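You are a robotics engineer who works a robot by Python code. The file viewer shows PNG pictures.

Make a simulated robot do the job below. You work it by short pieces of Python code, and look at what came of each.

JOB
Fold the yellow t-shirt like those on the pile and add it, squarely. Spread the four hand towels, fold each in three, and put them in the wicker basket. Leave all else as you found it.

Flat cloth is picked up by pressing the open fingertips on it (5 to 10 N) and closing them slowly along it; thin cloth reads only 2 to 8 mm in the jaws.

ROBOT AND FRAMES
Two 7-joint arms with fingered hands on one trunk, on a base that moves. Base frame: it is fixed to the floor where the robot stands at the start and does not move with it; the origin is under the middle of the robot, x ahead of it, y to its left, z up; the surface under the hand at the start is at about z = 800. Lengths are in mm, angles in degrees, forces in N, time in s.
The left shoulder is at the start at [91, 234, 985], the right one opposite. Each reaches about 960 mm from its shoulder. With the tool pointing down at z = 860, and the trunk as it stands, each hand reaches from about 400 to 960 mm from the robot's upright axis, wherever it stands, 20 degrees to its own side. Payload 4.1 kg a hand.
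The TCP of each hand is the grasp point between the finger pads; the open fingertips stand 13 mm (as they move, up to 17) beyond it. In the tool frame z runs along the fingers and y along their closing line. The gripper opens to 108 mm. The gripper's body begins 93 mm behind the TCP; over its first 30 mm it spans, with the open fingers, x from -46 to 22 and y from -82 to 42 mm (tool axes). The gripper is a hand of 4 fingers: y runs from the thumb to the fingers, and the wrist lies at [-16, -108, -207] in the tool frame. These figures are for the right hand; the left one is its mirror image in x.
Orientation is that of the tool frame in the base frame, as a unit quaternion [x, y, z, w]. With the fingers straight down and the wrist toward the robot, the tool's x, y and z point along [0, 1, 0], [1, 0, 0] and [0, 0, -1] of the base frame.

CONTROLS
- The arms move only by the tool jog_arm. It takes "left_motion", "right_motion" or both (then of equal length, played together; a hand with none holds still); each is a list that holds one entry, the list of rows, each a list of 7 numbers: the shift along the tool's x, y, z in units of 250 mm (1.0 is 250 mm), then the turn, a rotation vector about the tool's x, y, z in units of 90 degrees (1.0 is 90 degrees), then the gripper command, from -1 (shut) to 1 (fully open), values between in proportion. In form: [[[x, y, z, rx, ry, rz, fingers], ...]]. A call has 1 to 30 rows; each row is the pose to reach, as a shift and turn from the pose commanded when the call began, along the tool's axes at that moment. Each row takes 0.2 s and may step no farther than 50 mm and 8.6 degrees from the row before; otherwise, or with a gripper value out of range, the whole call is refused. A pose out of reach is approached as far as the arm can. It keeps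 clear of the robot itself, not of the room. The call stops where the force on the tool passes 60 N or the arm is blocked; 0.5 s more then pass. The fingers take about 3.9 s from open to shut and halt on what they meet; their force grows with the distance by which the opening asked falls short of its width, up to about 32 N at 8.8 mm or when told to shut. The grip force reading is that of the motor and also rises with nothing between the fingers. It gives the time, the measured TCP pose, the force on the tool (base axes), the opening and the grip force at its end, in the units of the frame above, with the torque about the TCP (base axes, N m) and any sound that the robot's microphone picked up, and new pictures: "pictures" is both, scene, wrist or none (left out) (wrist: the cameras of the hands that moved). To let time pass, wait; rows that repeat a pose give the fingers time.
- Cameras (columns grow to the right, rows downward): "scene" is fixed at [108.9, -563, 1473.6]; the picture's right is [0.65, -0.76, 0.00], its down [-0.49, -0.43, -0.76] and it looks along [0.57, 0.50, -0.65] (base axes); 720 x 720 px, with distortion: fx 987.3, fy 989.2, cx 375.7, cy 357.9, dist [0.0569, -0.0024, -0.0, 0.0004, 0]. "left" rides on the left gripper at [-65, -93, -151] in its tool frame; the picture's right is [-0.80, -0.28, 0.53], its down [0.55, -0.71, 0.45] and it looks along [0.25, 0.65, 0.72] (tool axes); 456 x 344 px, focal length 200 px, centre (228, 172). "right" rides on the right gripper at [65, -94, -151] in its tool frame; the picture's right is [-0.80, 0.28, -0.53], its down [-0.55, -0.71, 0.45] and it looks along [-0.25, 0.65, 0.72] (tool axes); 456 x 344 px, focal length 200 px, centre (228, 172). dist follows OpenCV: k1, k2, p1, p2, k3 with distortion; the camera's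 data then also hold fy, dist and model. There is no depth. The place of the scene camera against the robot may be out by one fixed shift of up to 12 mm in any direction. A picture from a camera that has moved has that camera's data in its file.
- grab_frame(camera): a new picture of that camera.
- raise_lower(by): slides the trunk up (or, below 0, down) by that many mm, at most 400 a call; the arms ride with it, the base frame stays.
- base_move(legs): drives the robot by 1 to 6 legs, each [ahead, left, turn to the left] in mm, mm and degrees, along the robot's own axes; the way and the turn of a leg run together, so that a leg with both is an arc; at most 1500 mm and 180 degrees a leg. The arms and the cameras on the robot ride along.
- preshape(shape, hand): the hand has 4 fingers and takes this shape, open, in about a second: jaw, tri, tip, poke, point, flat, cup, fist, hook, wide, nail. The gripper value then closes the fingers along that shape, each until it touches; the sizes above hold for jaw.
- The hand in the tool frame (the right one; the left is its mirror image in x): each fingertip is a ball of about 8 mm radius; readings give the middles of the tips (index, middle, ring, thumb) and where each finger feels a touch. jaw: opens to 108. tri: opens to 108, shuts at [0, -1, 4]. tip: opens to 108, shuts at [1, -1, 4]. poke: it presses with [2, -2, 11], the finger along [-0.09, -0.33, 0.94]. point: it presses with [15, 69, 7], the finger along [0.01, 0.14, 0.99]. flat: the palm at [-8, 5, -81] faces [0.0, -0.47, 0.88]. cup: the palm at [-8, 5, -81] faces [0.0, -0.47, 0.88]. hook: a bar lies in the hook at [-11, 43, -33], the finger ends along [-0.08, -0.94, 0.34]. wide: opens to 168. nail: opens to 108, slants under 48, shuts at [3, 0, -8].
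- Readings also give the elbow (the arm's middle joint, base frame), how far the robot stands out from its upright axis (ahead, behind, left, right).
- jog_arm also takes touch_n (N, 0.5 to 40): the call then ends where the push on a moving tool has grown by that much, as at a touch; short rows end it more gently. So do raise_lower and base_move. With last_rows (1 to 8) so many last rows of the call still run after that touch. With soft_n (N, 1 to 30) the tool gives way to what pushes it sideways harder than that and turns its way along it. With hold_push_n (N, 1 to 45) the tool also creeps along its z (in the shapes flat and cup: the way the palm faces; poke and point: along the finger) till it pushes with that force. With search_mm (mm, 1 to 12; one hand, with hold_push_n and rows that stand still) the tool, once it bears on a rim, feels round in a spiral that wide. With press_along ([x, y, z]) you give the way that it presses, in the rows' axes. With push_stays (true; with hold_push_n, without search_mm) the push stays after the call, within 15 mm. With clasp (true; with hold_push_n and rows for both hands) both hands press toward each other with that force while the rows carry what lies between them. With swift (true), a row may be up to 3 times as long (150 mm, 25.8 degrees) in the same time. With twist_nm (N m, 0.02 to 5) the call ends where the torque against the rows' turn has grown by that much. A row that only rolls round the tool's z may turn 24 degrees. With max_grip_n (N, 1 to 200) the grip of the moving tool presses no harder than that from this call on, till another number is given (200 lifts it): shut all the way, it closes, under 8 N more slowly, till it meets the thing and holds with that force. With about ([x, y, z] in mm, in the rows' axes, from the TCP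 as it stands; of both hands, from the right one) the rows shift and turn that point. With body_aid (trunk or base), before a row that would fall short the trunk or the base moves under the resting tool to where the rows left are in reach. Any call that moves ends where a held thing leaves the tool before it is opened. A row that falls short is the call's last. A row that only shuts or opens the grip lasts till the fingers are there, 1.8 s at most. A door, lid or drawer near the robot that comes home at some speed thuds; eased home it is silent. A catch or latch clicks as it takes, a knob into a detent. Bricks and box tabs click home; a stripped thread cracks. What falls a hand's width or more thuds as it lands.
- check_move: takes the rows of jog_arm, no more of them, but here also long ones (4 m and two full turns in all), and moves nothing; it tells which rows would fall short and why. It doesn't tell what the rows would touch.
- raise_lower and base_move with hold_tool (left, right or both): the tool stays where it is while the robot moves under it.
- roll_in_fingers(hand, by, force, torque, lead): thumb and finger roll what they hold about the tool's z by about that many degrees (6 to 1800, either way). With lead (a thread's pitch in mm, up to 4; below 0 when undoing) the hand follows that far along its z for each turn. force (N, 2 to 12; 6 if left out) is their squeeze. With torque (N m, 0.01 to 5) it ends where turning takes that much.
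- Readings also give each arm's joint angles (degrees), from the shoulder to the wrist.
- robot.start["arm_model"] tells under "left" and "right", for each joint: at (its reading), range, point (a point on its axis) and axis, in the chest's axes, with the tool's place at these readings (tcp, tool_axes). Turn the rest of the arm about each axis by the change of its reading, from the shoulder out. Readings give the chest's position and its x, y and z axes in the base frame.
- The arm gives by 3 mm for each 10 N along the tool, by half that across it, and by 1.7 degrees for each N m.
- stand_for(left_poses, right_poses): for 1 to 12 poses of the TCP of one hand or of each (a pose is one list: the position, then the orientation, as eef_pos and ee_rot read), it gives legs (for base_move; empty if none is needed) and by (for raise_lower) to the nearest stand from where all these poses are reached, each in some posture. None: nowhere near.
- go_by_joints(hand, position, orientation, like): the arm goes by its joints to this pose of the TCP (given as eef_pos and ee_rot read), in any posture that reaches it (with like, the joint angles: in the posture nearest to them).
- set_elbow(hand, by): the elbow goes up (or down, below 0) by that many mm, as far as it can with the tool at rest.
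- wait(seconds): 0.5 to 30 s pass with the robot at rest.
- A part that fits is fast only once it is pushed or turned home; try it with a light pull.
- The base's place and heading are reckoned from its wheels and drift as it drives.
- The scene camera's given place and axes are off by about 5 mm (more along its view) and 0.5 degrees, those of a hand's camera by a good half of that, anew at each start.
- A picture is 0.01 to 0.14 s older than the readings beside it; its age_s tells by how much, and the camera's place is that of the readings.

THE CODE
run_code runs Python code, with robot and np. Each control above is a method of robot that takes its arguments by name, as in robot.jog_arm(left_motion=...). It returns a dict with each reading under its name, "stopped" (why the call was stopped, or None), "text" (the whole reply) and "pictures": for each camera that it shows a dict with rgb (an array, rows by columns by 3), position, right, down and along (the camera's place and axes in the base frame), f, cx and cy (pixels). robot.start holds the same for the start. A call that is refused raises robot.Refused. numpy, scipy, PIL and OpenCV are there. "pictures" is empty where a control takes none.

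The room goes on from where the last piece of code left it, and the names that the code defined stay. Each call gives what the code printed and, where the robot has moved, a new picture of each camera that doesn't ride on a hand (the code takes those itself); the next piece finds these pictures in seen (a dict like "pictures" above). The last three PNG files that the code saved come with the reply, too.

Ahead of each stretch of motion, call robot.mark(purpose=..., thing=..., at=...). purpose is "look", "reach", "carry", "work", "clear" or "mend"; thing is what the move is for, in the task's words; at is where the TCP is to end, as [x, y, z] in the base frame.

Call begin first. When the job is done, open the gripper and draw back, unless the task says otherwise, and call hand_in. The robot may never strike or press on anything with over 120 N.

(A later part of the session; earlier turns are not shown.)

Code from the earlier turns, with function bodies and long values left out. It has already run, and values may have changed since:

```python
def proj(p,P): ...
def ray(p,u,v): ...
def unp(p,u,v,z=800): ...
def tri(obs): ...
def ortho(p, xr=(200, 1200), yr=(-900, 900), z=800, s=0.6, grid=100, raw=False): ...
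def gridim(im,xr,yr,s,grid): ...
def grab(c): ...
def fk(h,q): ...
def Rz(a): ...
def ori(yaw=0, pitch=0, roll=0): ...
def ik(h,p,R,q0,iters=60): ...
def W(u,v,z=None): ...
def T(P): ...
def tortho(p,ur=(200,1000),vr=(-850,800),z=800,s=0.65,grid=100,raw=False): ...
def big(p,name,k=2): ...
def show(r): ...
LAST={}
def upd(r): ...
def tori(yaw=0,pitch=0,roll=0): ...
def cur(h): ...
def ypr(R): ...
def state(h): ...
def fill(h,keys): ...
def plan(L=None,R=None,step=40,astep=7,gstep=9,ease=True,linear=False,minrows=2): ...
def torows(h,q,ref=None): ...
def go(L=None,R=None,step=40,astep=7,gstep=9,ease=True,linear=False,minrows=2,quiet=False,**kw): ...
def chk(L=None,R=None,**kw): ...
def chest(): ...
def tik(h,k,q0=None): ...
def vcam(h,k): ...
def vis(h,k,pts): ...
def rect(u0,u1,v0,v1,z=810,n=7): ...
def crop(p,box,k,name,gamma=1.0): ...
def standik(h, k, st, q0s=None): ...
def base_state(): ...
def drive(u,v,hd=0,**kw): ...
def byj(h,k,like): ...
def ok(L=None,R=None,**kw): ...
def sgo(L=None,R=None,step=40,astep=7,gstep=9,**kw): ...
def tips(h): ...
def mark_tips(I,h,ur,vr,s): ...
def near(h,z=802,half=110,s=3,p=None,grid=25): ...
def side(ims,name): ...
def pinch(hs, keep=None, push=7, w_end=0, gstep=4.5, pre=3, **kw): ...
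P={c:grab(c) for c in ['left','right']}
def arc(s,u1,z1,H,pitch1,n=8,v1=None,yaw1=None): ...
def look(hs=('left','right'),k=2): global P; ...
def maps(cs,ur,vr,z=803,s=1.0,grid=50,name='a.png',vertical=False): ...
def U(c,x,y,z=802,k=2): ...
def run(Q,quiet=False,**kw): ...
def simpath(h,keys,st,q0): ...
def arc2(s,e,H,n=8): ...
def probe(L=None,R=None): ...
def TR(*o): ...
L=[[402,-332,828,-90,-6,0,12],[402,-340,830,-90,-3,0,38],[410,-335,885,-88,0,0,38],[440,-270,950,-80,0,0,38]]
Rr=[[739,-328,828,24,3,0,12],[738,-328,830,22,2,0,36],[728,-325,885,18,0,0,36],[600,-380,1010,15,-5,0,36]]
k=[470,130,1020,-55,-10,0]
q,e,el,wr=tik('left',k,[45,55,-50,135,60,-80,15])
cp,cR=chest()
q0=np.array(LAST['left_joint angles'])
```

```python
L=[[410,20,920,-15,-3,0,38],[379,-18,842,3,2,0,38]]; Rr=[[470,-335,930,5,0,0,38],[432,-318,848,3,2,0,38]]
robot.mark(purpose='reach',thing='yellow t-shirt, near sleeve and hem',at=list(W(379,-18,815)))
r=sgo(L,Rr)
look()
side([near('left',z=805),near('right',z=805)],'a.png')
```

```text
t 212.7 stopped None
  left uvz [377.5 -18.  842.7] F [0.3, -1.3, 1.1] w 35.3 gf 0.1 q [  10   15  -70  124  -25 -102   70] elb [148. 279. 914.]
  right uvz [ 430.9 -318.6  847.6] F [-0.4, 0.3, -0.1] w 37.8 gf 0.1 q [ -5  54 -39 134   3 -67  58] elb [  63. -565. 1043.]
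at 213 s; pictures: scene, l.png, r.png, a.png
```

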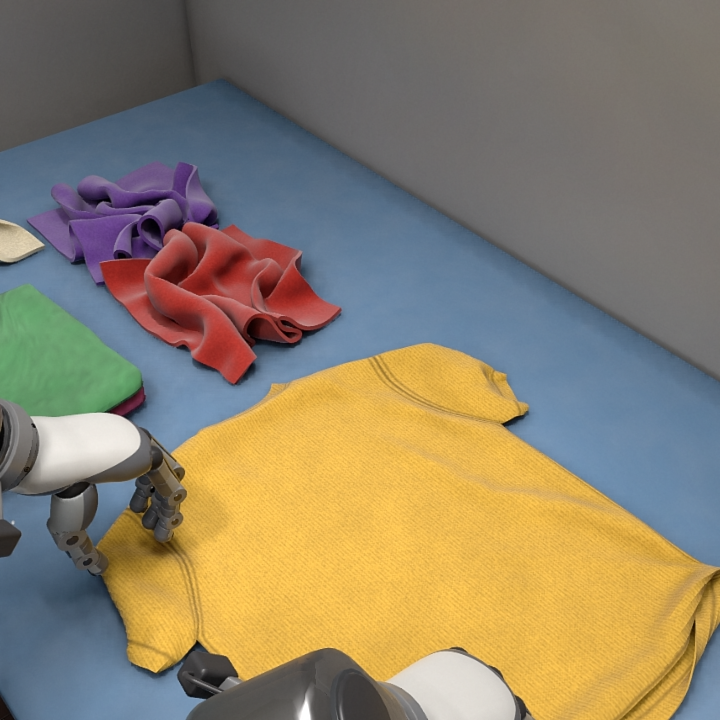

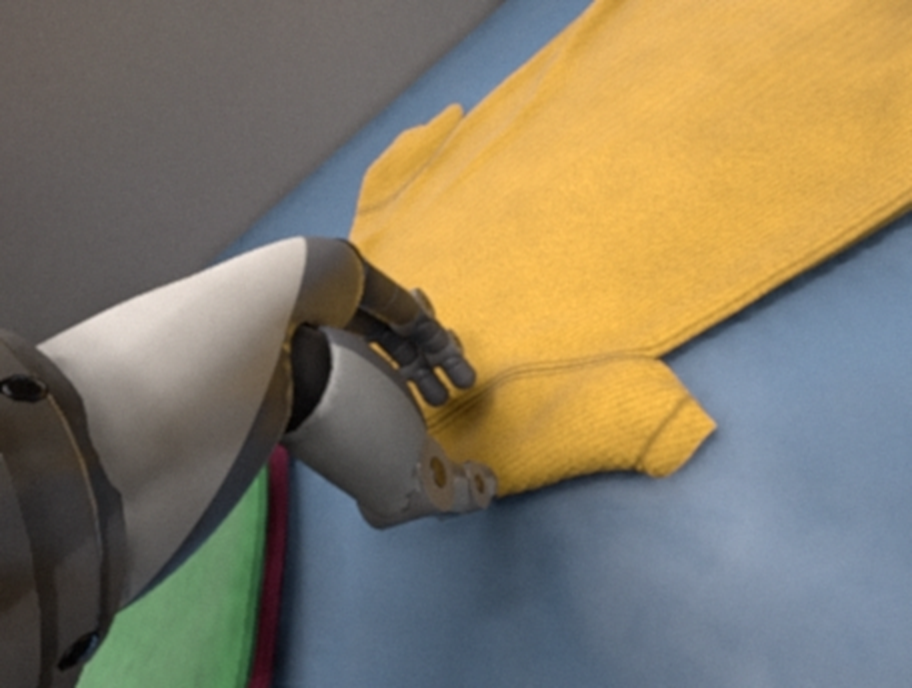

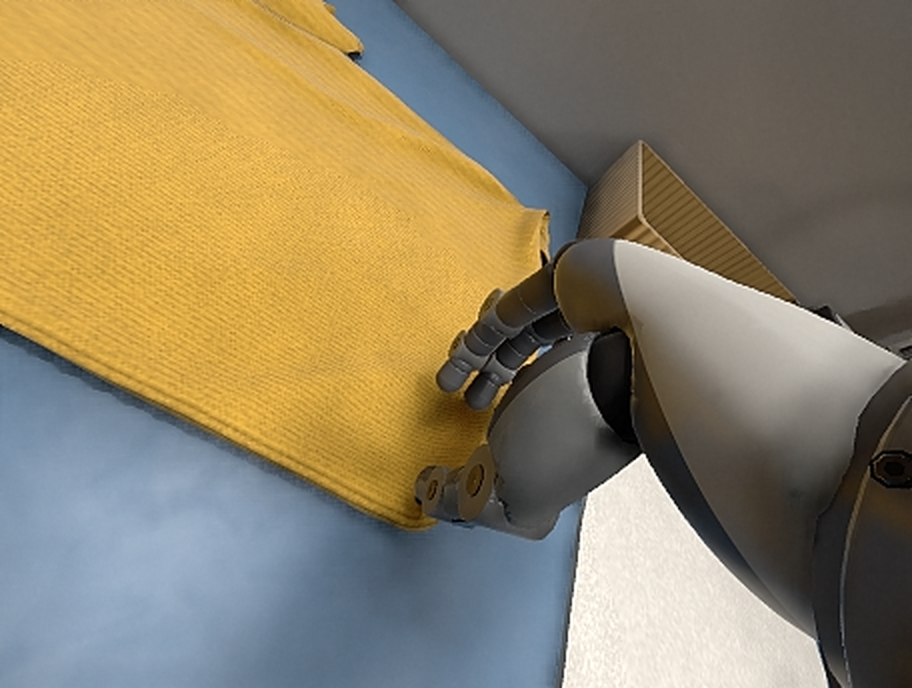

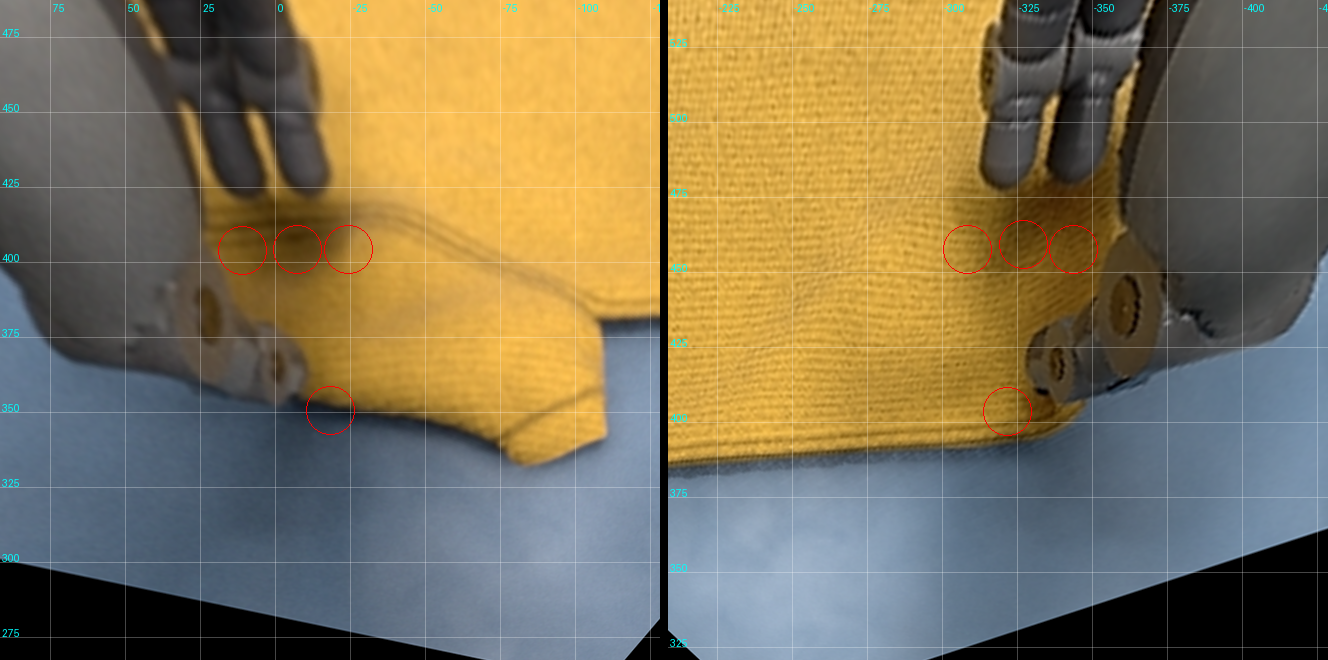

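```python
sgo([[383,-18,822,3,2,0,38]],[[430,-316,822,3,2,0,38]],step=12,quiet=True)
r=pinch(['left','right'],{'left':1,'right':1},push=7,max_grip_n=18)
assert min(LAST['left_grip_width'],LAST['right_grip_width'])>4
L=arc2(state('left'),[519,-11,832,3,-20,0],52); Rr=arc2(state('right'),[518,-312,828,3,-20,0],28)
robot.mark(purpose='work',thing='yellow t-shirt, near side folded in',at=list(W(*L[-1][:3])))
r=sgo(L,Rr,step=18)
look()
maps(['scene','left','right'],(400,680),(-420,170),z=806,s=1.3,vertical=True)
```

```text
t 217.1 stopped None
  left uvz [400.2 -17.4 813.2] F [-0.5, -1.3, 7.0] w 10.1 gf 17.9 q [ 10  16 -68 118 -24 -95  72] elb [150. 286. 916.]
  right uvz [ 447.5 -314.6  813.1] F [-3.4, 0.6, 7.5] w 10.9 gf 18.1 q [ -4  50 -40 127   1 -62  57] elb [  66. -547. 1023.]
['left_fingertips: [[-8.6, 13.0, 3.8], [9.8, 13.6, 4.1], [26.6, 9.0, -0.3], [-1.8, -4.8, 1.2]]', 'right_fingertips: [[9.3, 11.7, 4.1], [-10.3, 12.1, 3.9], [-26.9, 9.2, 0.8], [2.3, -2.6, 0.2]]']
t 220.5 stopped None
  left uvz [519.6 -11.4 831.7] F [-0.5, -1.4, 1.9] w 4.5 gf 18.3 q [  28   13  -49  105   16 -102   63] elb [279. 255. 961.]
  right uvz [ 518.7 -312.7  828. ] F [-0.5, 1.2, 1.2] w 5.6 gf 17.7 q [ 21  49 -42 116  37 -83  49] elb [ 215. -534. 1049.]
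at 221 s; pictures: scene, l.png, r.png, a.png
```

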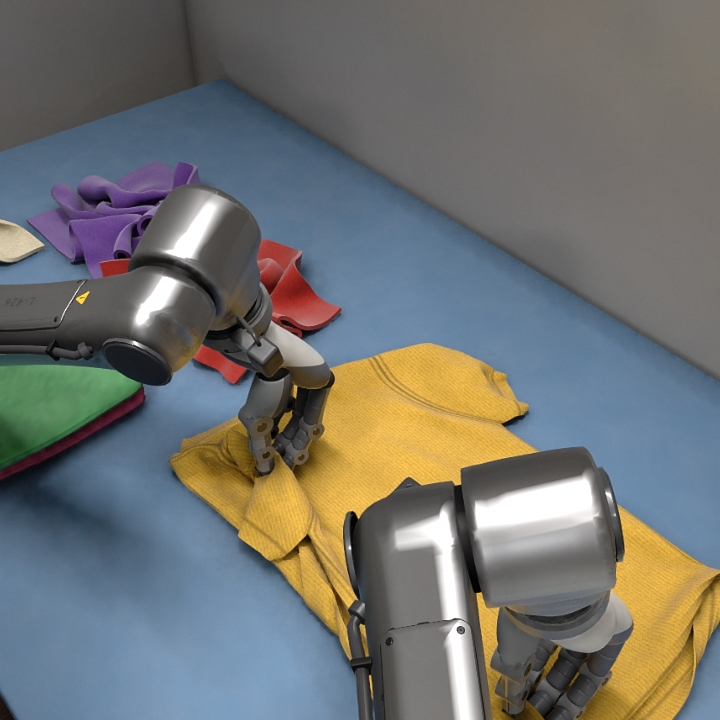

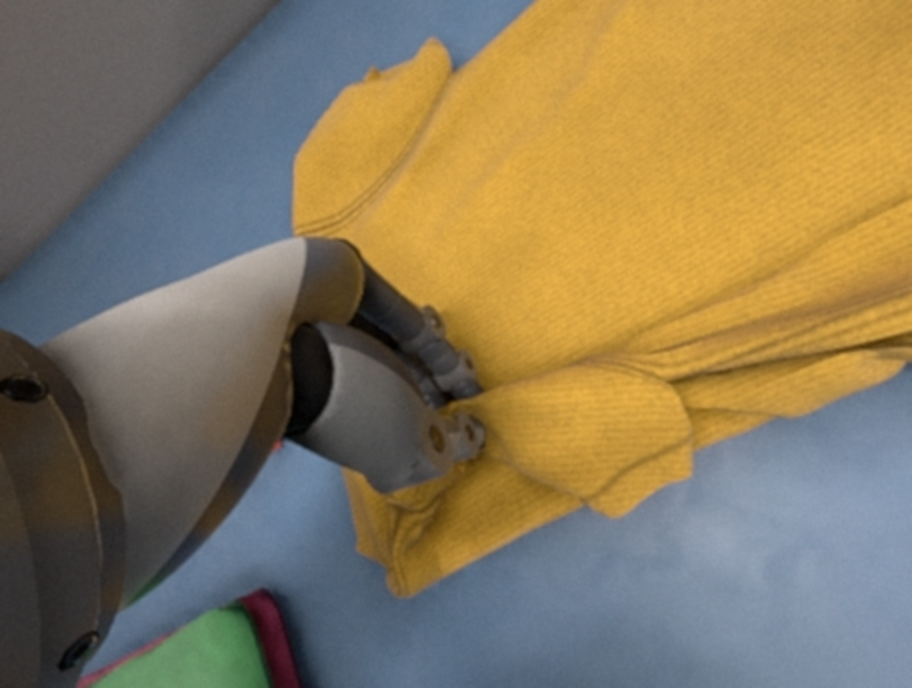

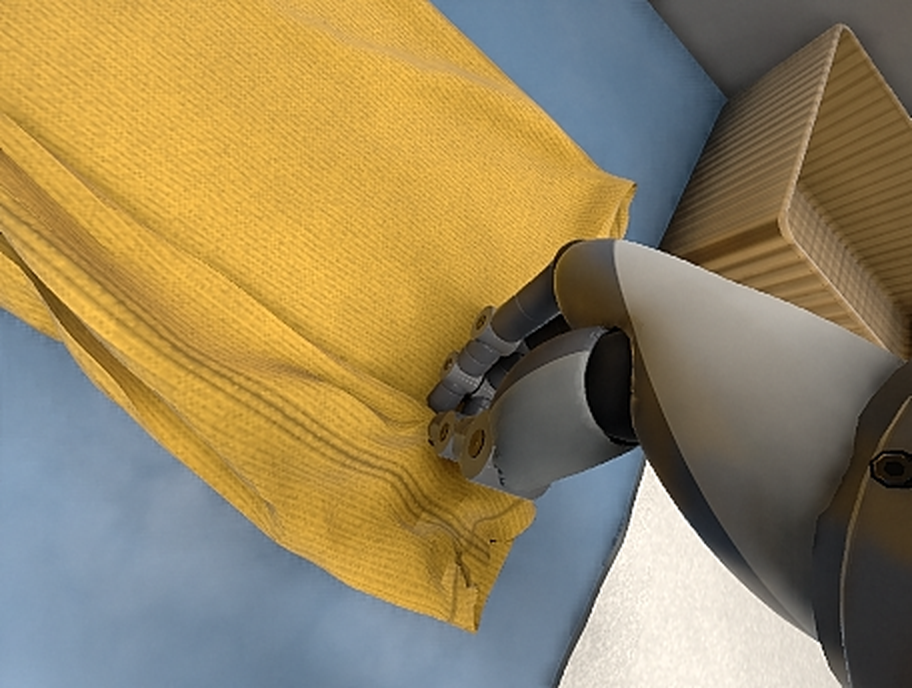

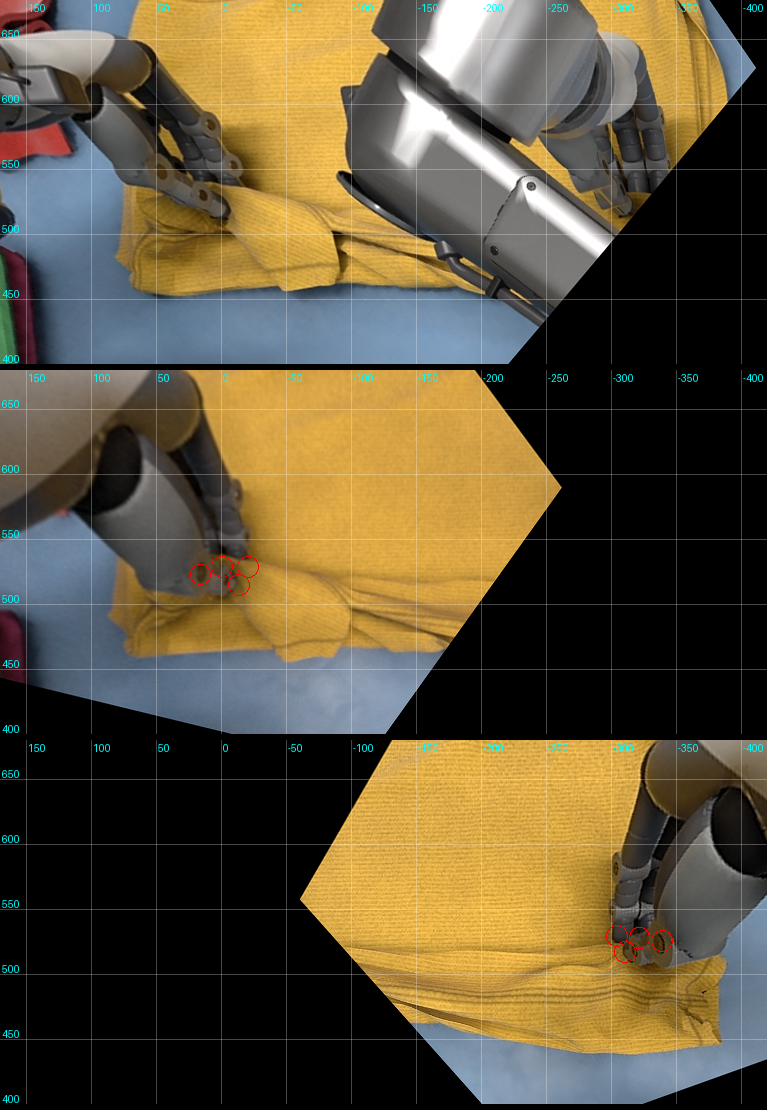

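```python
r=sgo([[522,-10,838,3,-20,0],[524,-10,836,3,-20,0]],[[550,-314,840,3,-20,0],[582,-316,830,3,-20,0]],step=14)
look()
maps(['scene','left','right'],(400,680),(-420,170),z=806,s=1.3,vertical=True)
```

```text
t 222.3 stopped None
  left uvz [524.5 -10.  836.4] F [0.1, -0.7, 0.4] w 4.5 gf 18.2 q [  29   13  -49  105   16 -103   63] elb [283. 255. 963.]
  right uvz [ 582.4 -315.4  830.3] F [0.0, 1.7, 0.8] w 5.0 gf 18.1 q [ 28  46 -42 105  41 -80  44] elb [ 258. -512. 1054.]
at 222 s; pictures: scene, l.png, r.png, a.png
```

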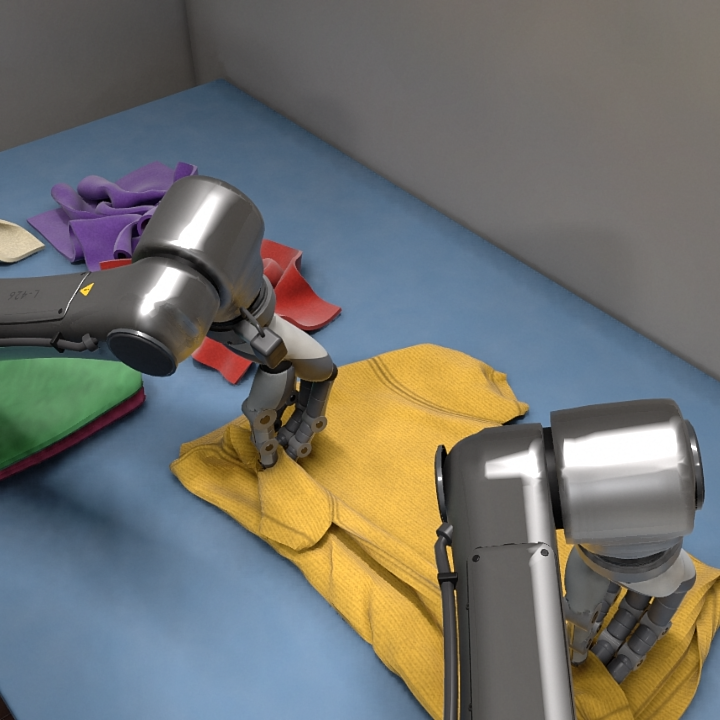

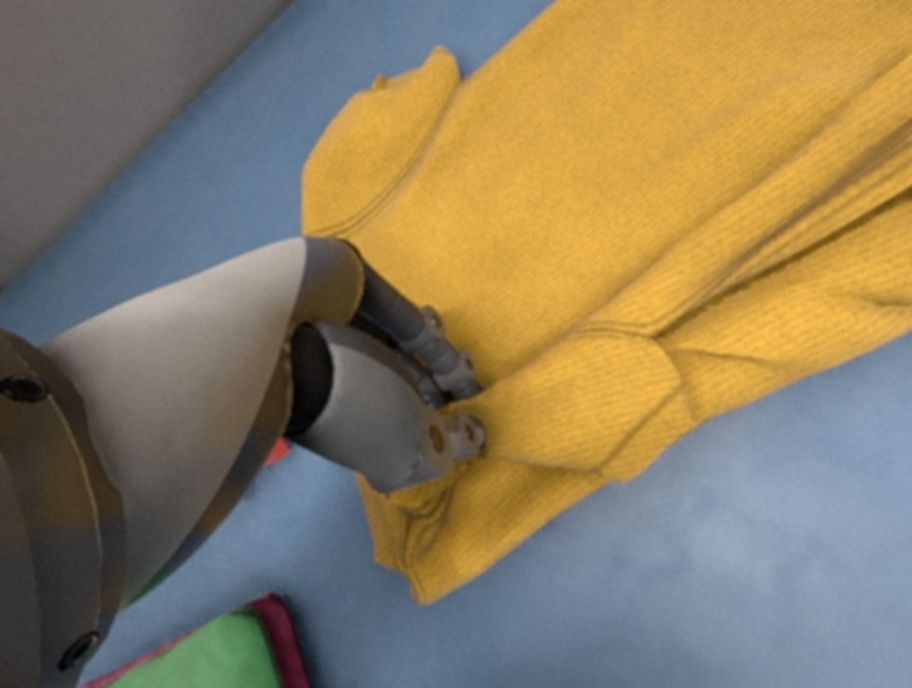

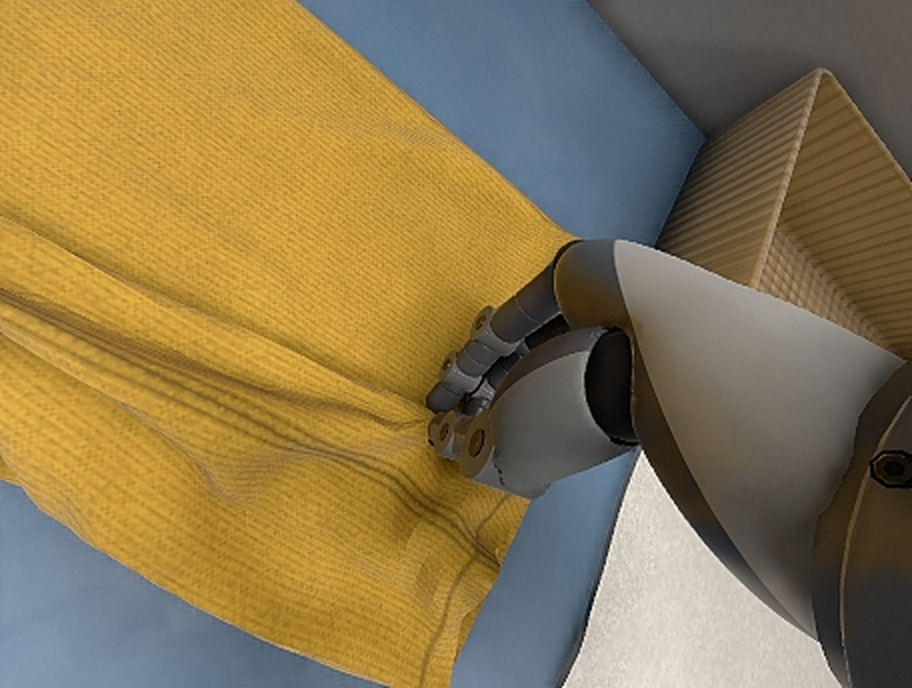

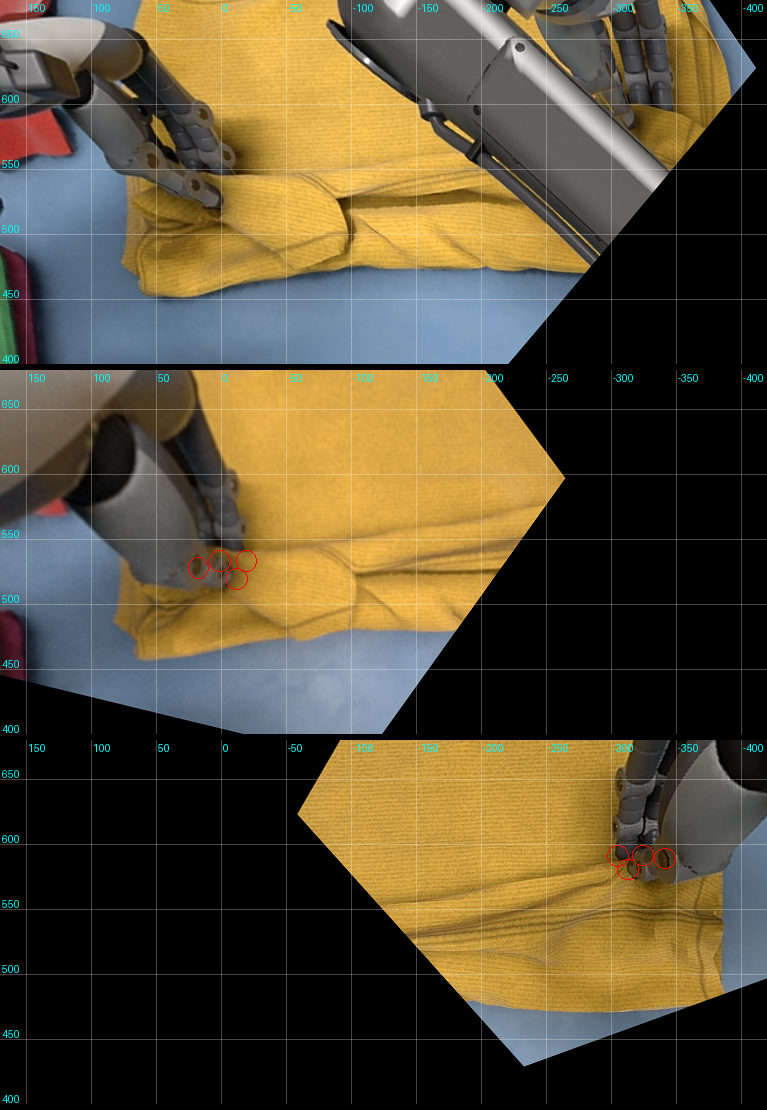

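```python
L=[[518,-10,836,3,-8,0,34],[520,-12,830,3,3,0,46],[590,-12,829,3,8,0,38],[620,-10,870,0,4,0,30],[560,70,960,-45,-8,0,20]]
Rr=[[582,-316,832,3,-8,0,30],[586,-316,829,3,2,0,38],[625,-316,829,3,5,0,38],[655,-316,870,3,3,0,38],[670,-330,930,3,0,0,38]]
robot.mark(purpose='clear',thing='yellow t-shirt',at=list(W(*L[-1][:3])))
r=sgo(L,Rr,step=[12,12,18,25,35],gstep=7)
look()
maps(['scene','left'],(400,820),(-420,170),z=806,s=1.3,vertical=True)
```

```text
t 227.9 stopped None
  left uvz [559.5  69.9 960.5] F [0.4, -2.2, -1.2] w 18.2 gf 0.1 q [ 39  39 -44 123  46 -85  26] elb [ 331.  403. 1066.]
  right uvz [ 669.4 -330.7  930.2] F [0.1, 3.0, -1.0] w 37.8 gf 0.0 q [ 31  49 -37 108  32 -71  46] elb [ 269. -528. 1080.]
at 228 s; pictures: scene, l.png, r.png, a.png
```

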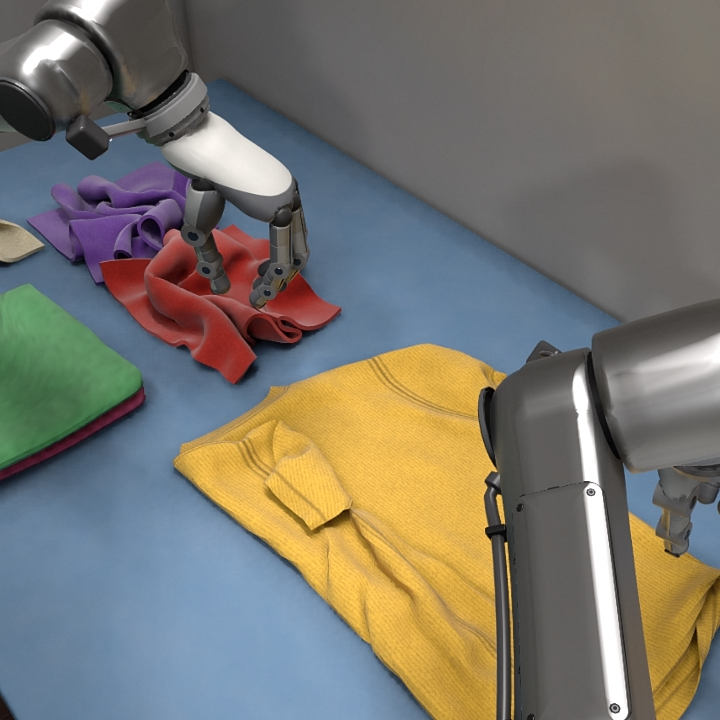

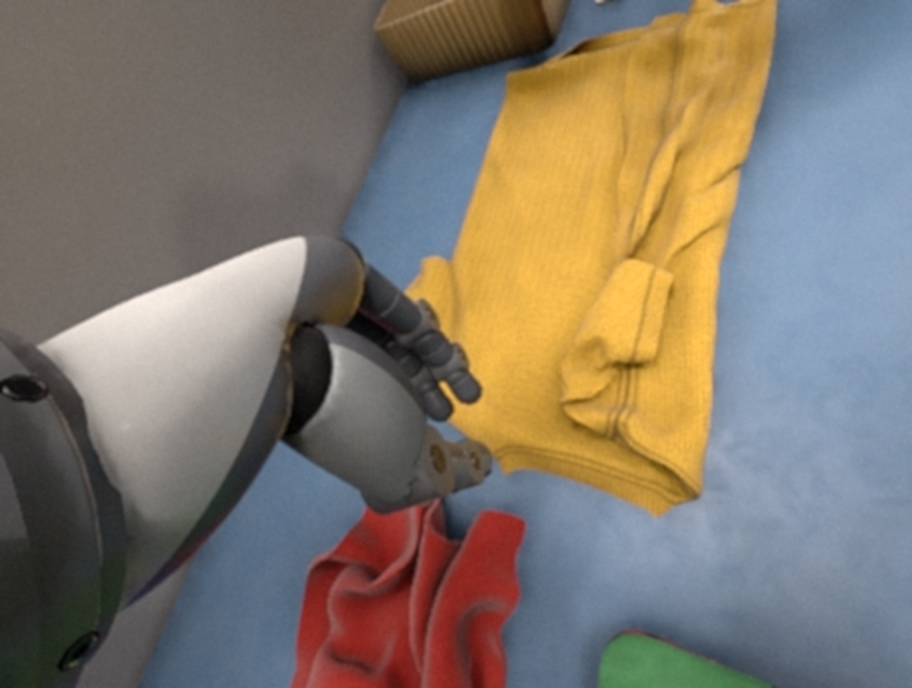

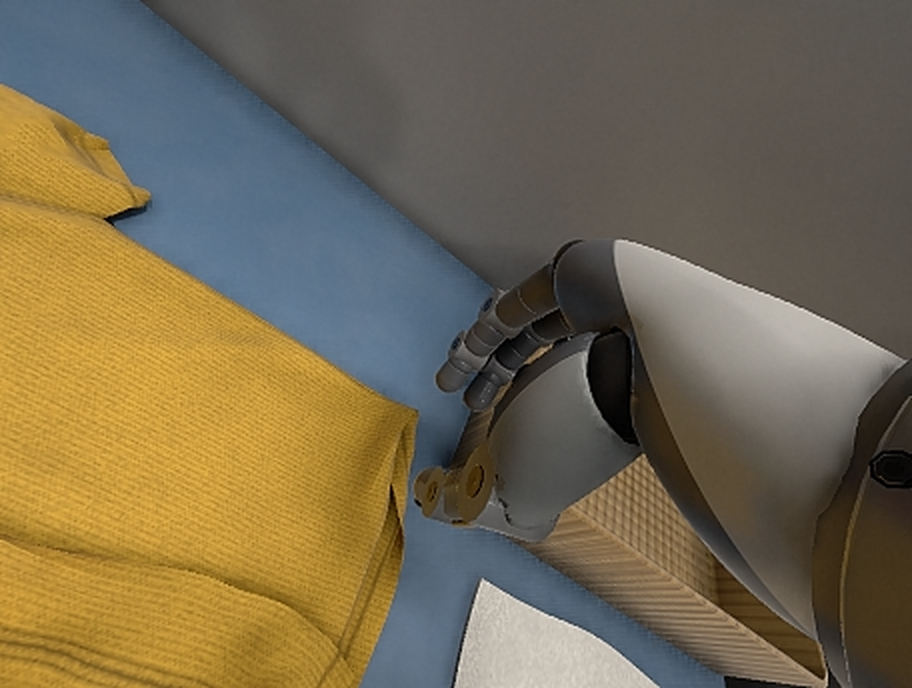

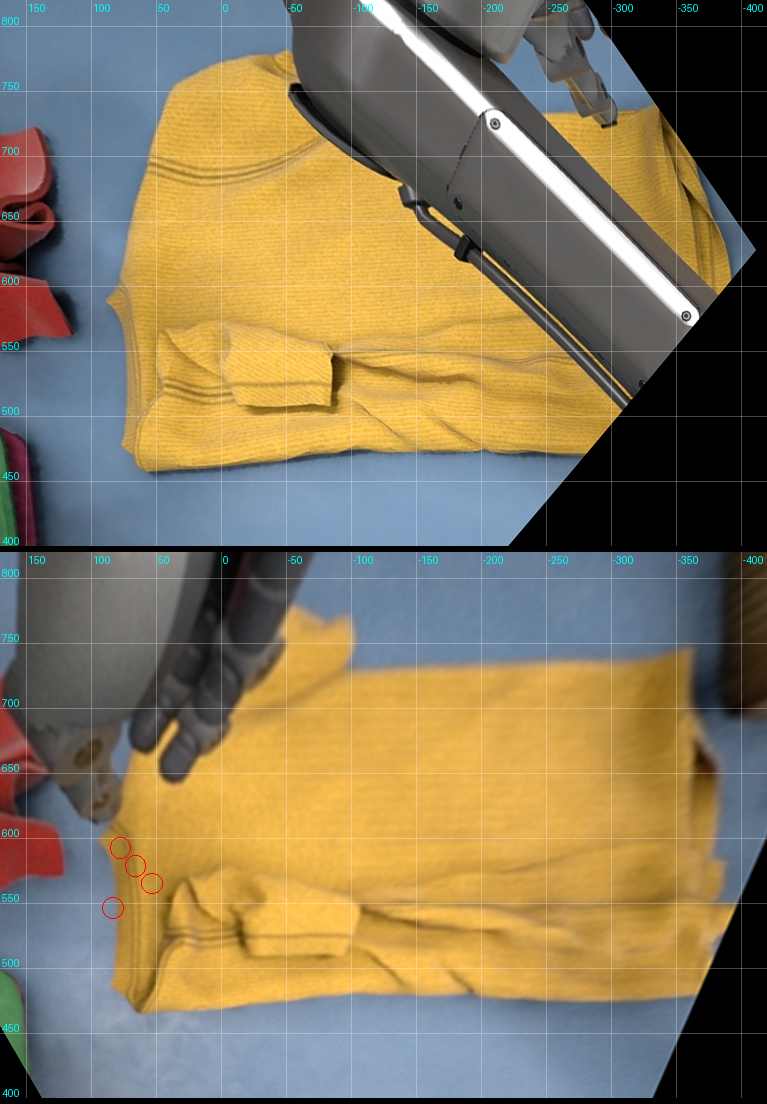

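```python
print(TR(('scene',312,530),('left',672,272)),TR(('scene',266,484),('left',655,362)),TR(('scene',274,422),('left',563,404)))
L=[[490,-30,880,-10,0,0,8],[472,-45,842,0,0,0,8],[490,-45,830,0,0,0,8],[560,-42,828,0,0,0,8],[645,-40,826,0,0,0,8],[700,-25,862,2,2,0,24],[745,-12,842,3,2,0,38]]
Rr=[[675,-328,925,3,0,0,38]]*5+[[700,-315,880,3,2,0,38],[722,-305,850,3,2,0,38]]
robot.mark(purpose='work',thing='yellow t-shirt, smoothing the sleeve',at=list(W(645,-40,826)))
r=sgo(L,Rr,step=[35,25,15,18,18,25,25],gstep=7)
look()
side([near('left',z=805),near('right',z=805)],'a.png')
```

```text
(array([507., -91., 814.]), array([2.4, 2.4])) (array([507., -19., 810.]), array([0.2, 0.2])) (array([557.,  30., 822.]), array([4.2, 4.2]))
t 233.0 stopped None
  left uvz [745.6 -13.1 842.2] F [0.3, -2.5, 1.0] w 35.8 gf 0.0 q [ 46  12 -52  71   8 -70  63] elb [ 370.  223. 1033.]
  right uvz [ 721.3 -305.6  850. ] F [-0.7, 1.4, -0.2] w 37.8 gf 0.1 q [ 33  40 -42  90  26 -60  44] elb [ 297. -473. 1049.]
at 233 s; pictures: scene, l.png, r.png, a.png
```

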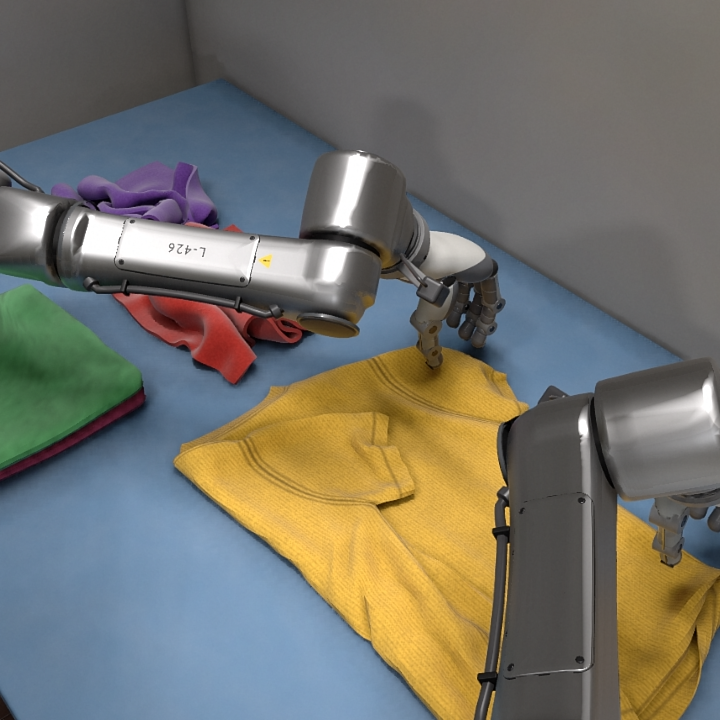

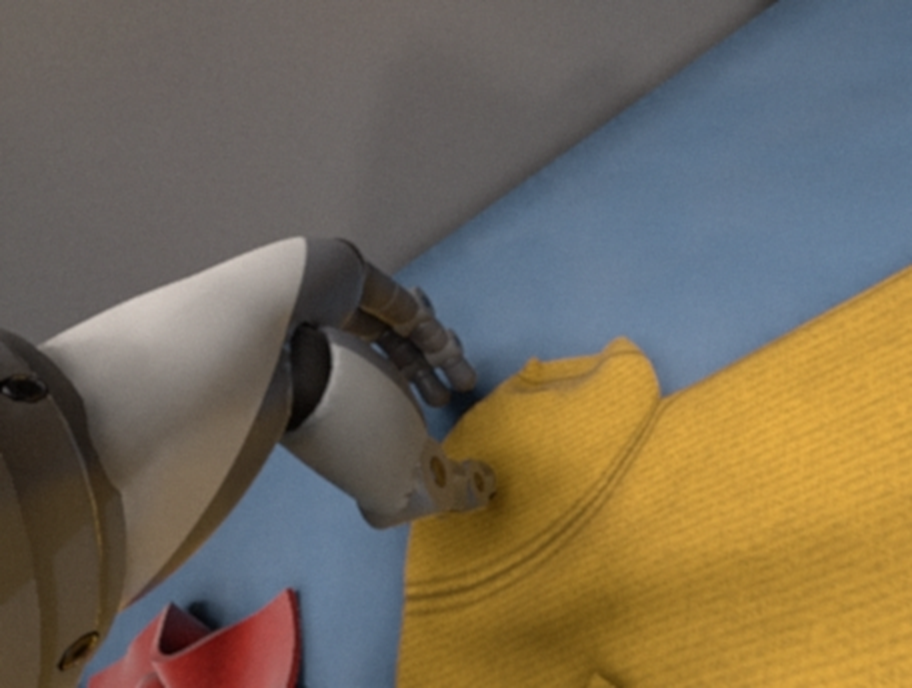

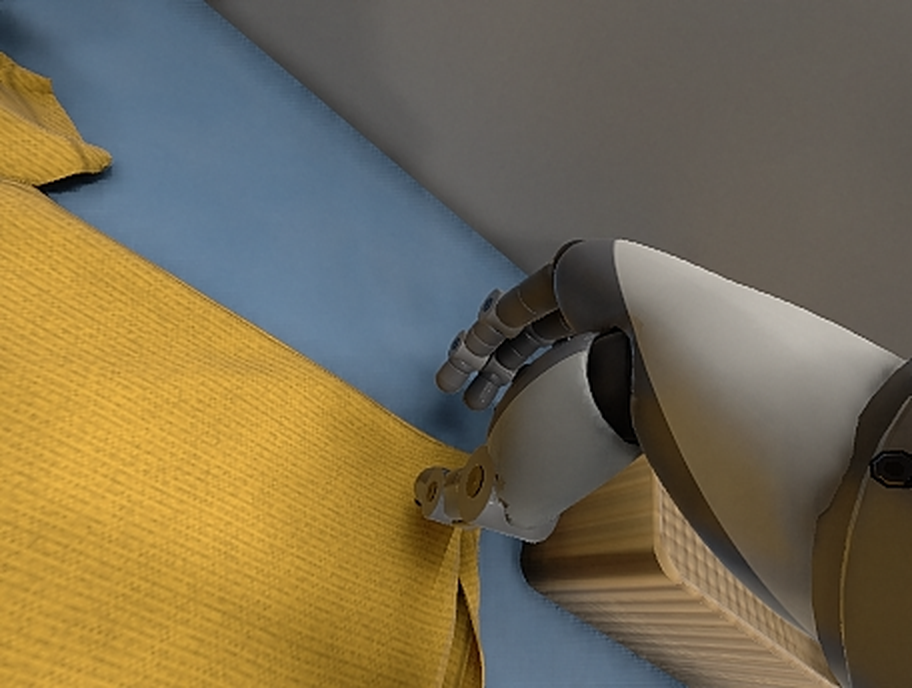

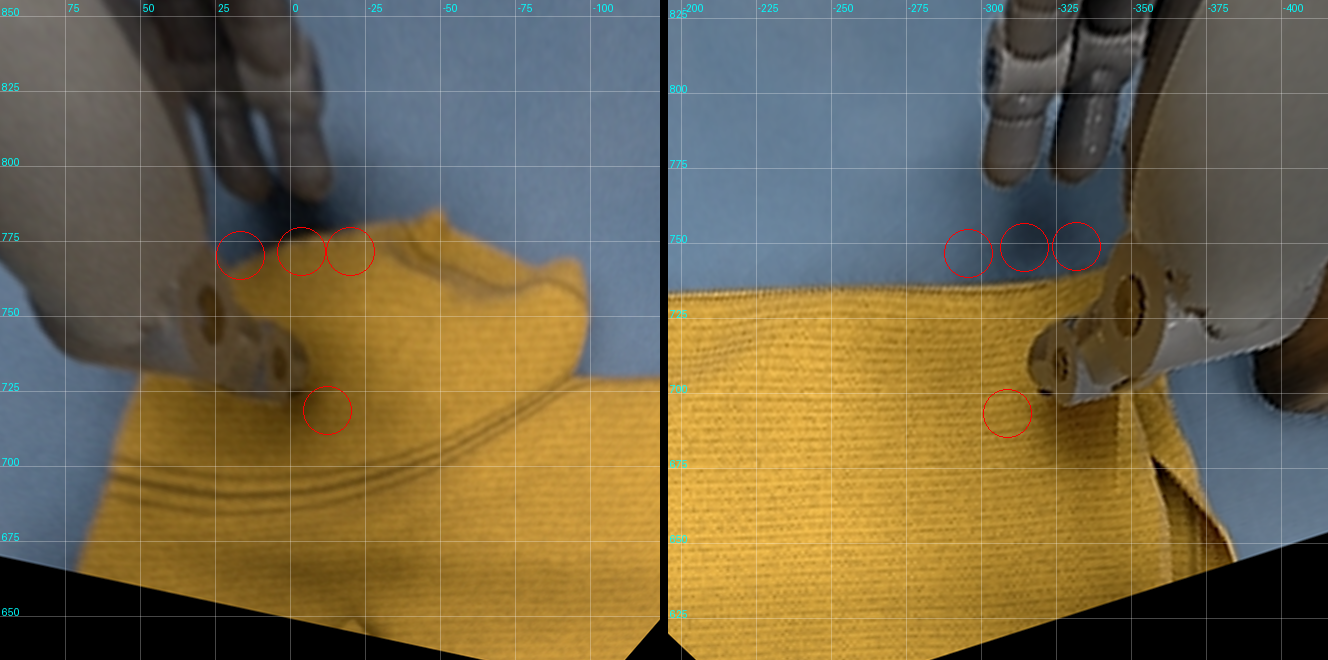

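```python
sgo([[743,-14,822,3,2,0,38]],[[712,-312,822,3,2,0,38]],step=12,quiet=True)
r=pinch(['left','right'],{'left':-1,'right':-1},push=7,max_grip_n=18)
assert min(LAST['left_grip_width'],LAST['right_grip_width'])>4
L=arc2(state('left'),[592,-22,836,3,20,0],62); Rr=arc2(state('right'),[622,-316,832,3,20,0],36)
robot.mark(purpose='work',thing='yellow t-shirt, far side folded in',at=list(W(*L[-1][:3])))
r=sgo(L,Rr,step=18)
look()
maps(['scene','left','right'],(430,750),(-420,170),z=808,s=1.3,vertical=True)
```

```text
t 238.2 stopped None
  left uvz [725.4 -14.1 813.1] F [2.1, -0.6, 6.1] w 10.1 gf 18.4 q [ 42  11 -53  71   5 -68  65] elb [ 354.  222. 1015.]
  right uvz [ 696.3 -312.2  812.1] F [1.4, 1.7, 8.1] w 10.1 gf 17.9 q [ 28  39 -42  90  21 -56  45] elb [ 268. -476. 1027.]
['left_fingertips: [[-8.6, 14.0, 3.7], [9.8, 12.9, 4.1], [27.2, 10.1, -0.8], [-2.6, -2.3, -0.1]]', 'right_fingertips: [[8.1, 13.9, 3.8], [-10.7, 12.7, 4.0], [-27.4, 7.8, 0.4], [1.9, -1.8, -0.2]]', 'right_touch: [[11.0, 13.5, 12.9], [-14.0, 10.0, 12.2], -, -]']
t 242.1 stopped None
  left uvz [592.5 -22.6 835.7] F [0.3, -0.3, -0.5] w 9.8 gf 17.7 q [ 25  16 -63  98 -26 -78  78] elb [255. 276. 951.]
  right uvz [ 620.8 -316.8  832.1] F [-0.1, 0.5, 1.5] w 7.3 gf 17.6 q [  8  39 -34 106  -6 -46  53] elb [ 147. -492.  983.]
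at 242 s; pictures: scene, l.png, r.png, a.png
```

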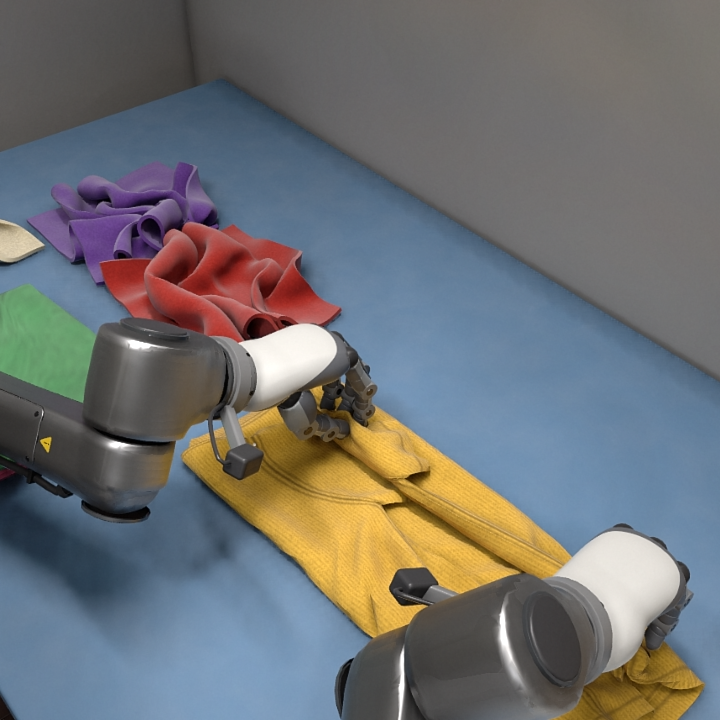

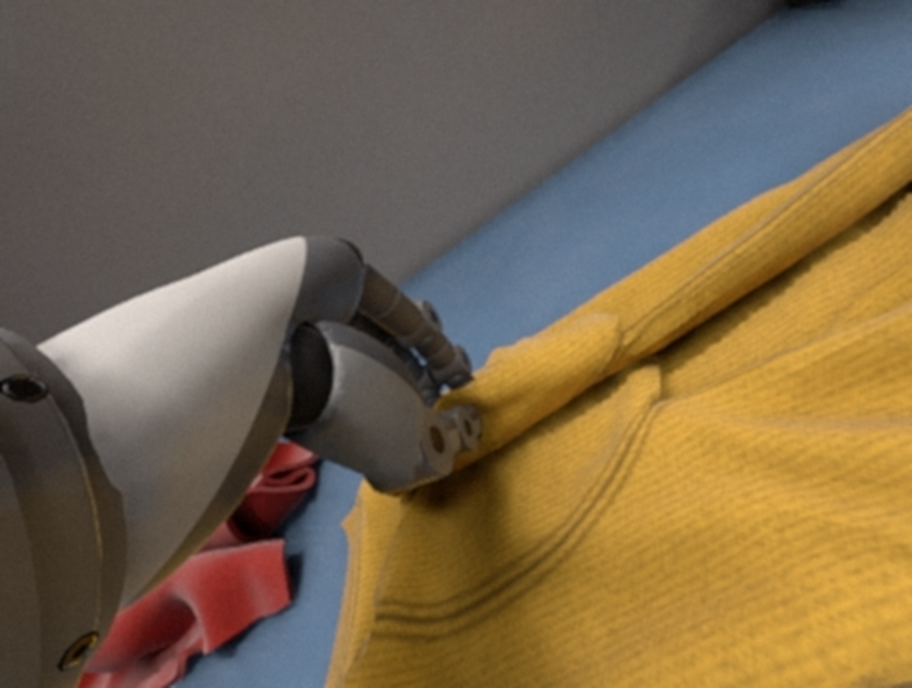

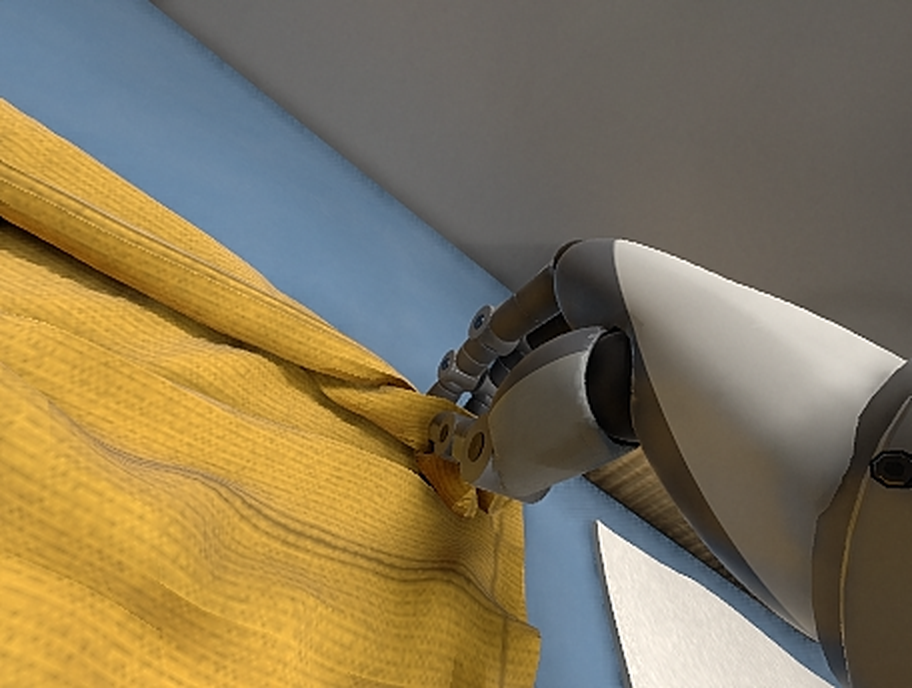

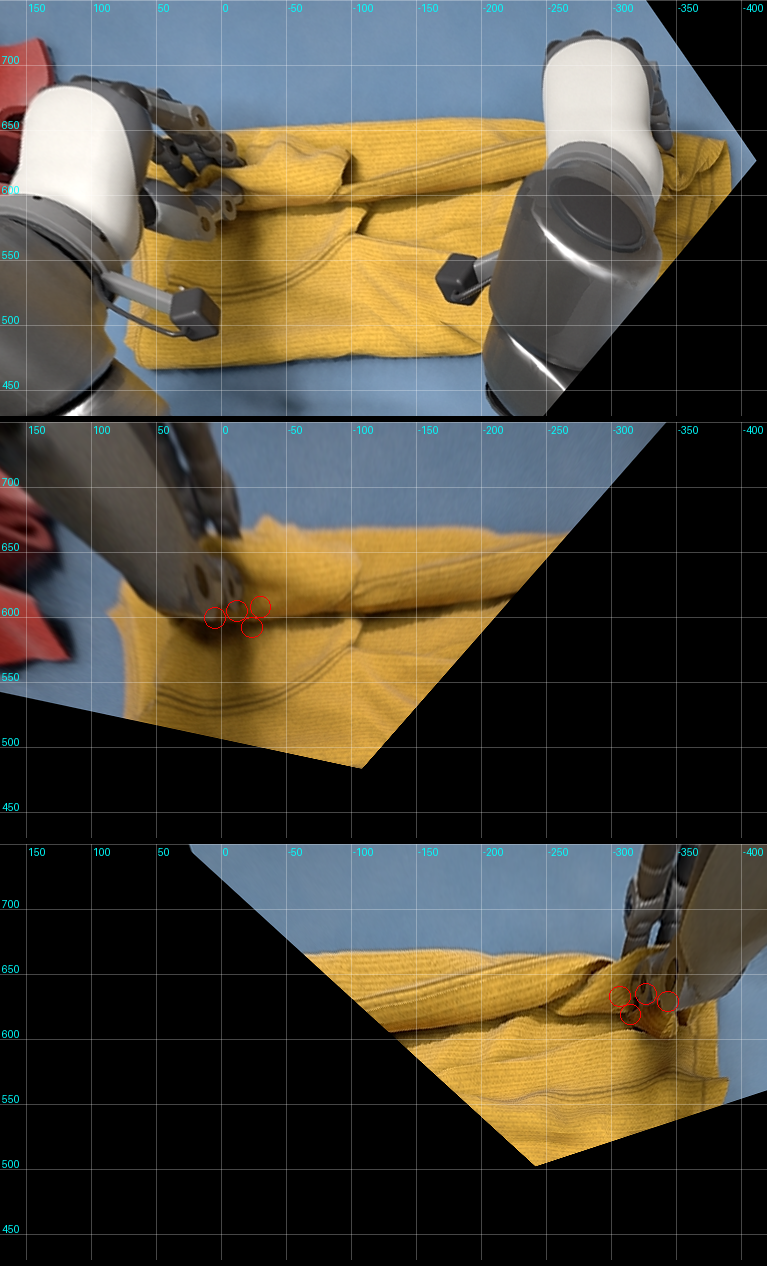

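```python
L=[[606,-24,839,3,10,0,32],[632,-36,833,3,-3,0,50],[565,-42,832,3,-6,0,38],[492,-45,833,3,-6,0,32],[470,-50,875,-5,-4,0,32],[480,-20,990,-65,-10,0,42]]
Rr=[[629,-318,835,3,10,0,32],[645,-320,828,3,-3,0,50],[595,-322,829,3,-6,0,42],[555,-322,831,3,-6,0,38],[535,-335,875,10,-4,0,38],[540,-420,990,55,-12,0,42]]
robot.mark(purpose='clear',thing='yellow t-shirt',at=list(W(*L[-1][:3])))
r=sgo(L,Rr,step=[12,14,18,18,25,40],gstep=7)
look()
maps(['scene','left','right'],(430,730),(-420,170),z=812,s=1.3,vertical=True)
```

```text
t 249.0 stopped None
  left uvz [479.4 -20.4 989.8] F [1.1, -2.5, 0.9] w 41.2 gf 0.0 q [ 43  29 -48 130  52 -94  20] elb [ 362.  340. 1057.]
  right uvz [ 540.3 -420.4  988.4] F [0.5, 1.0, 0.1] w 40.3 gf 0.0 q [ 31  78 -35 117  87 -64 -15] elb [ 201. -625. 1233.]
at 249 s; pictures: scene, l.png, r.png, a.png
```

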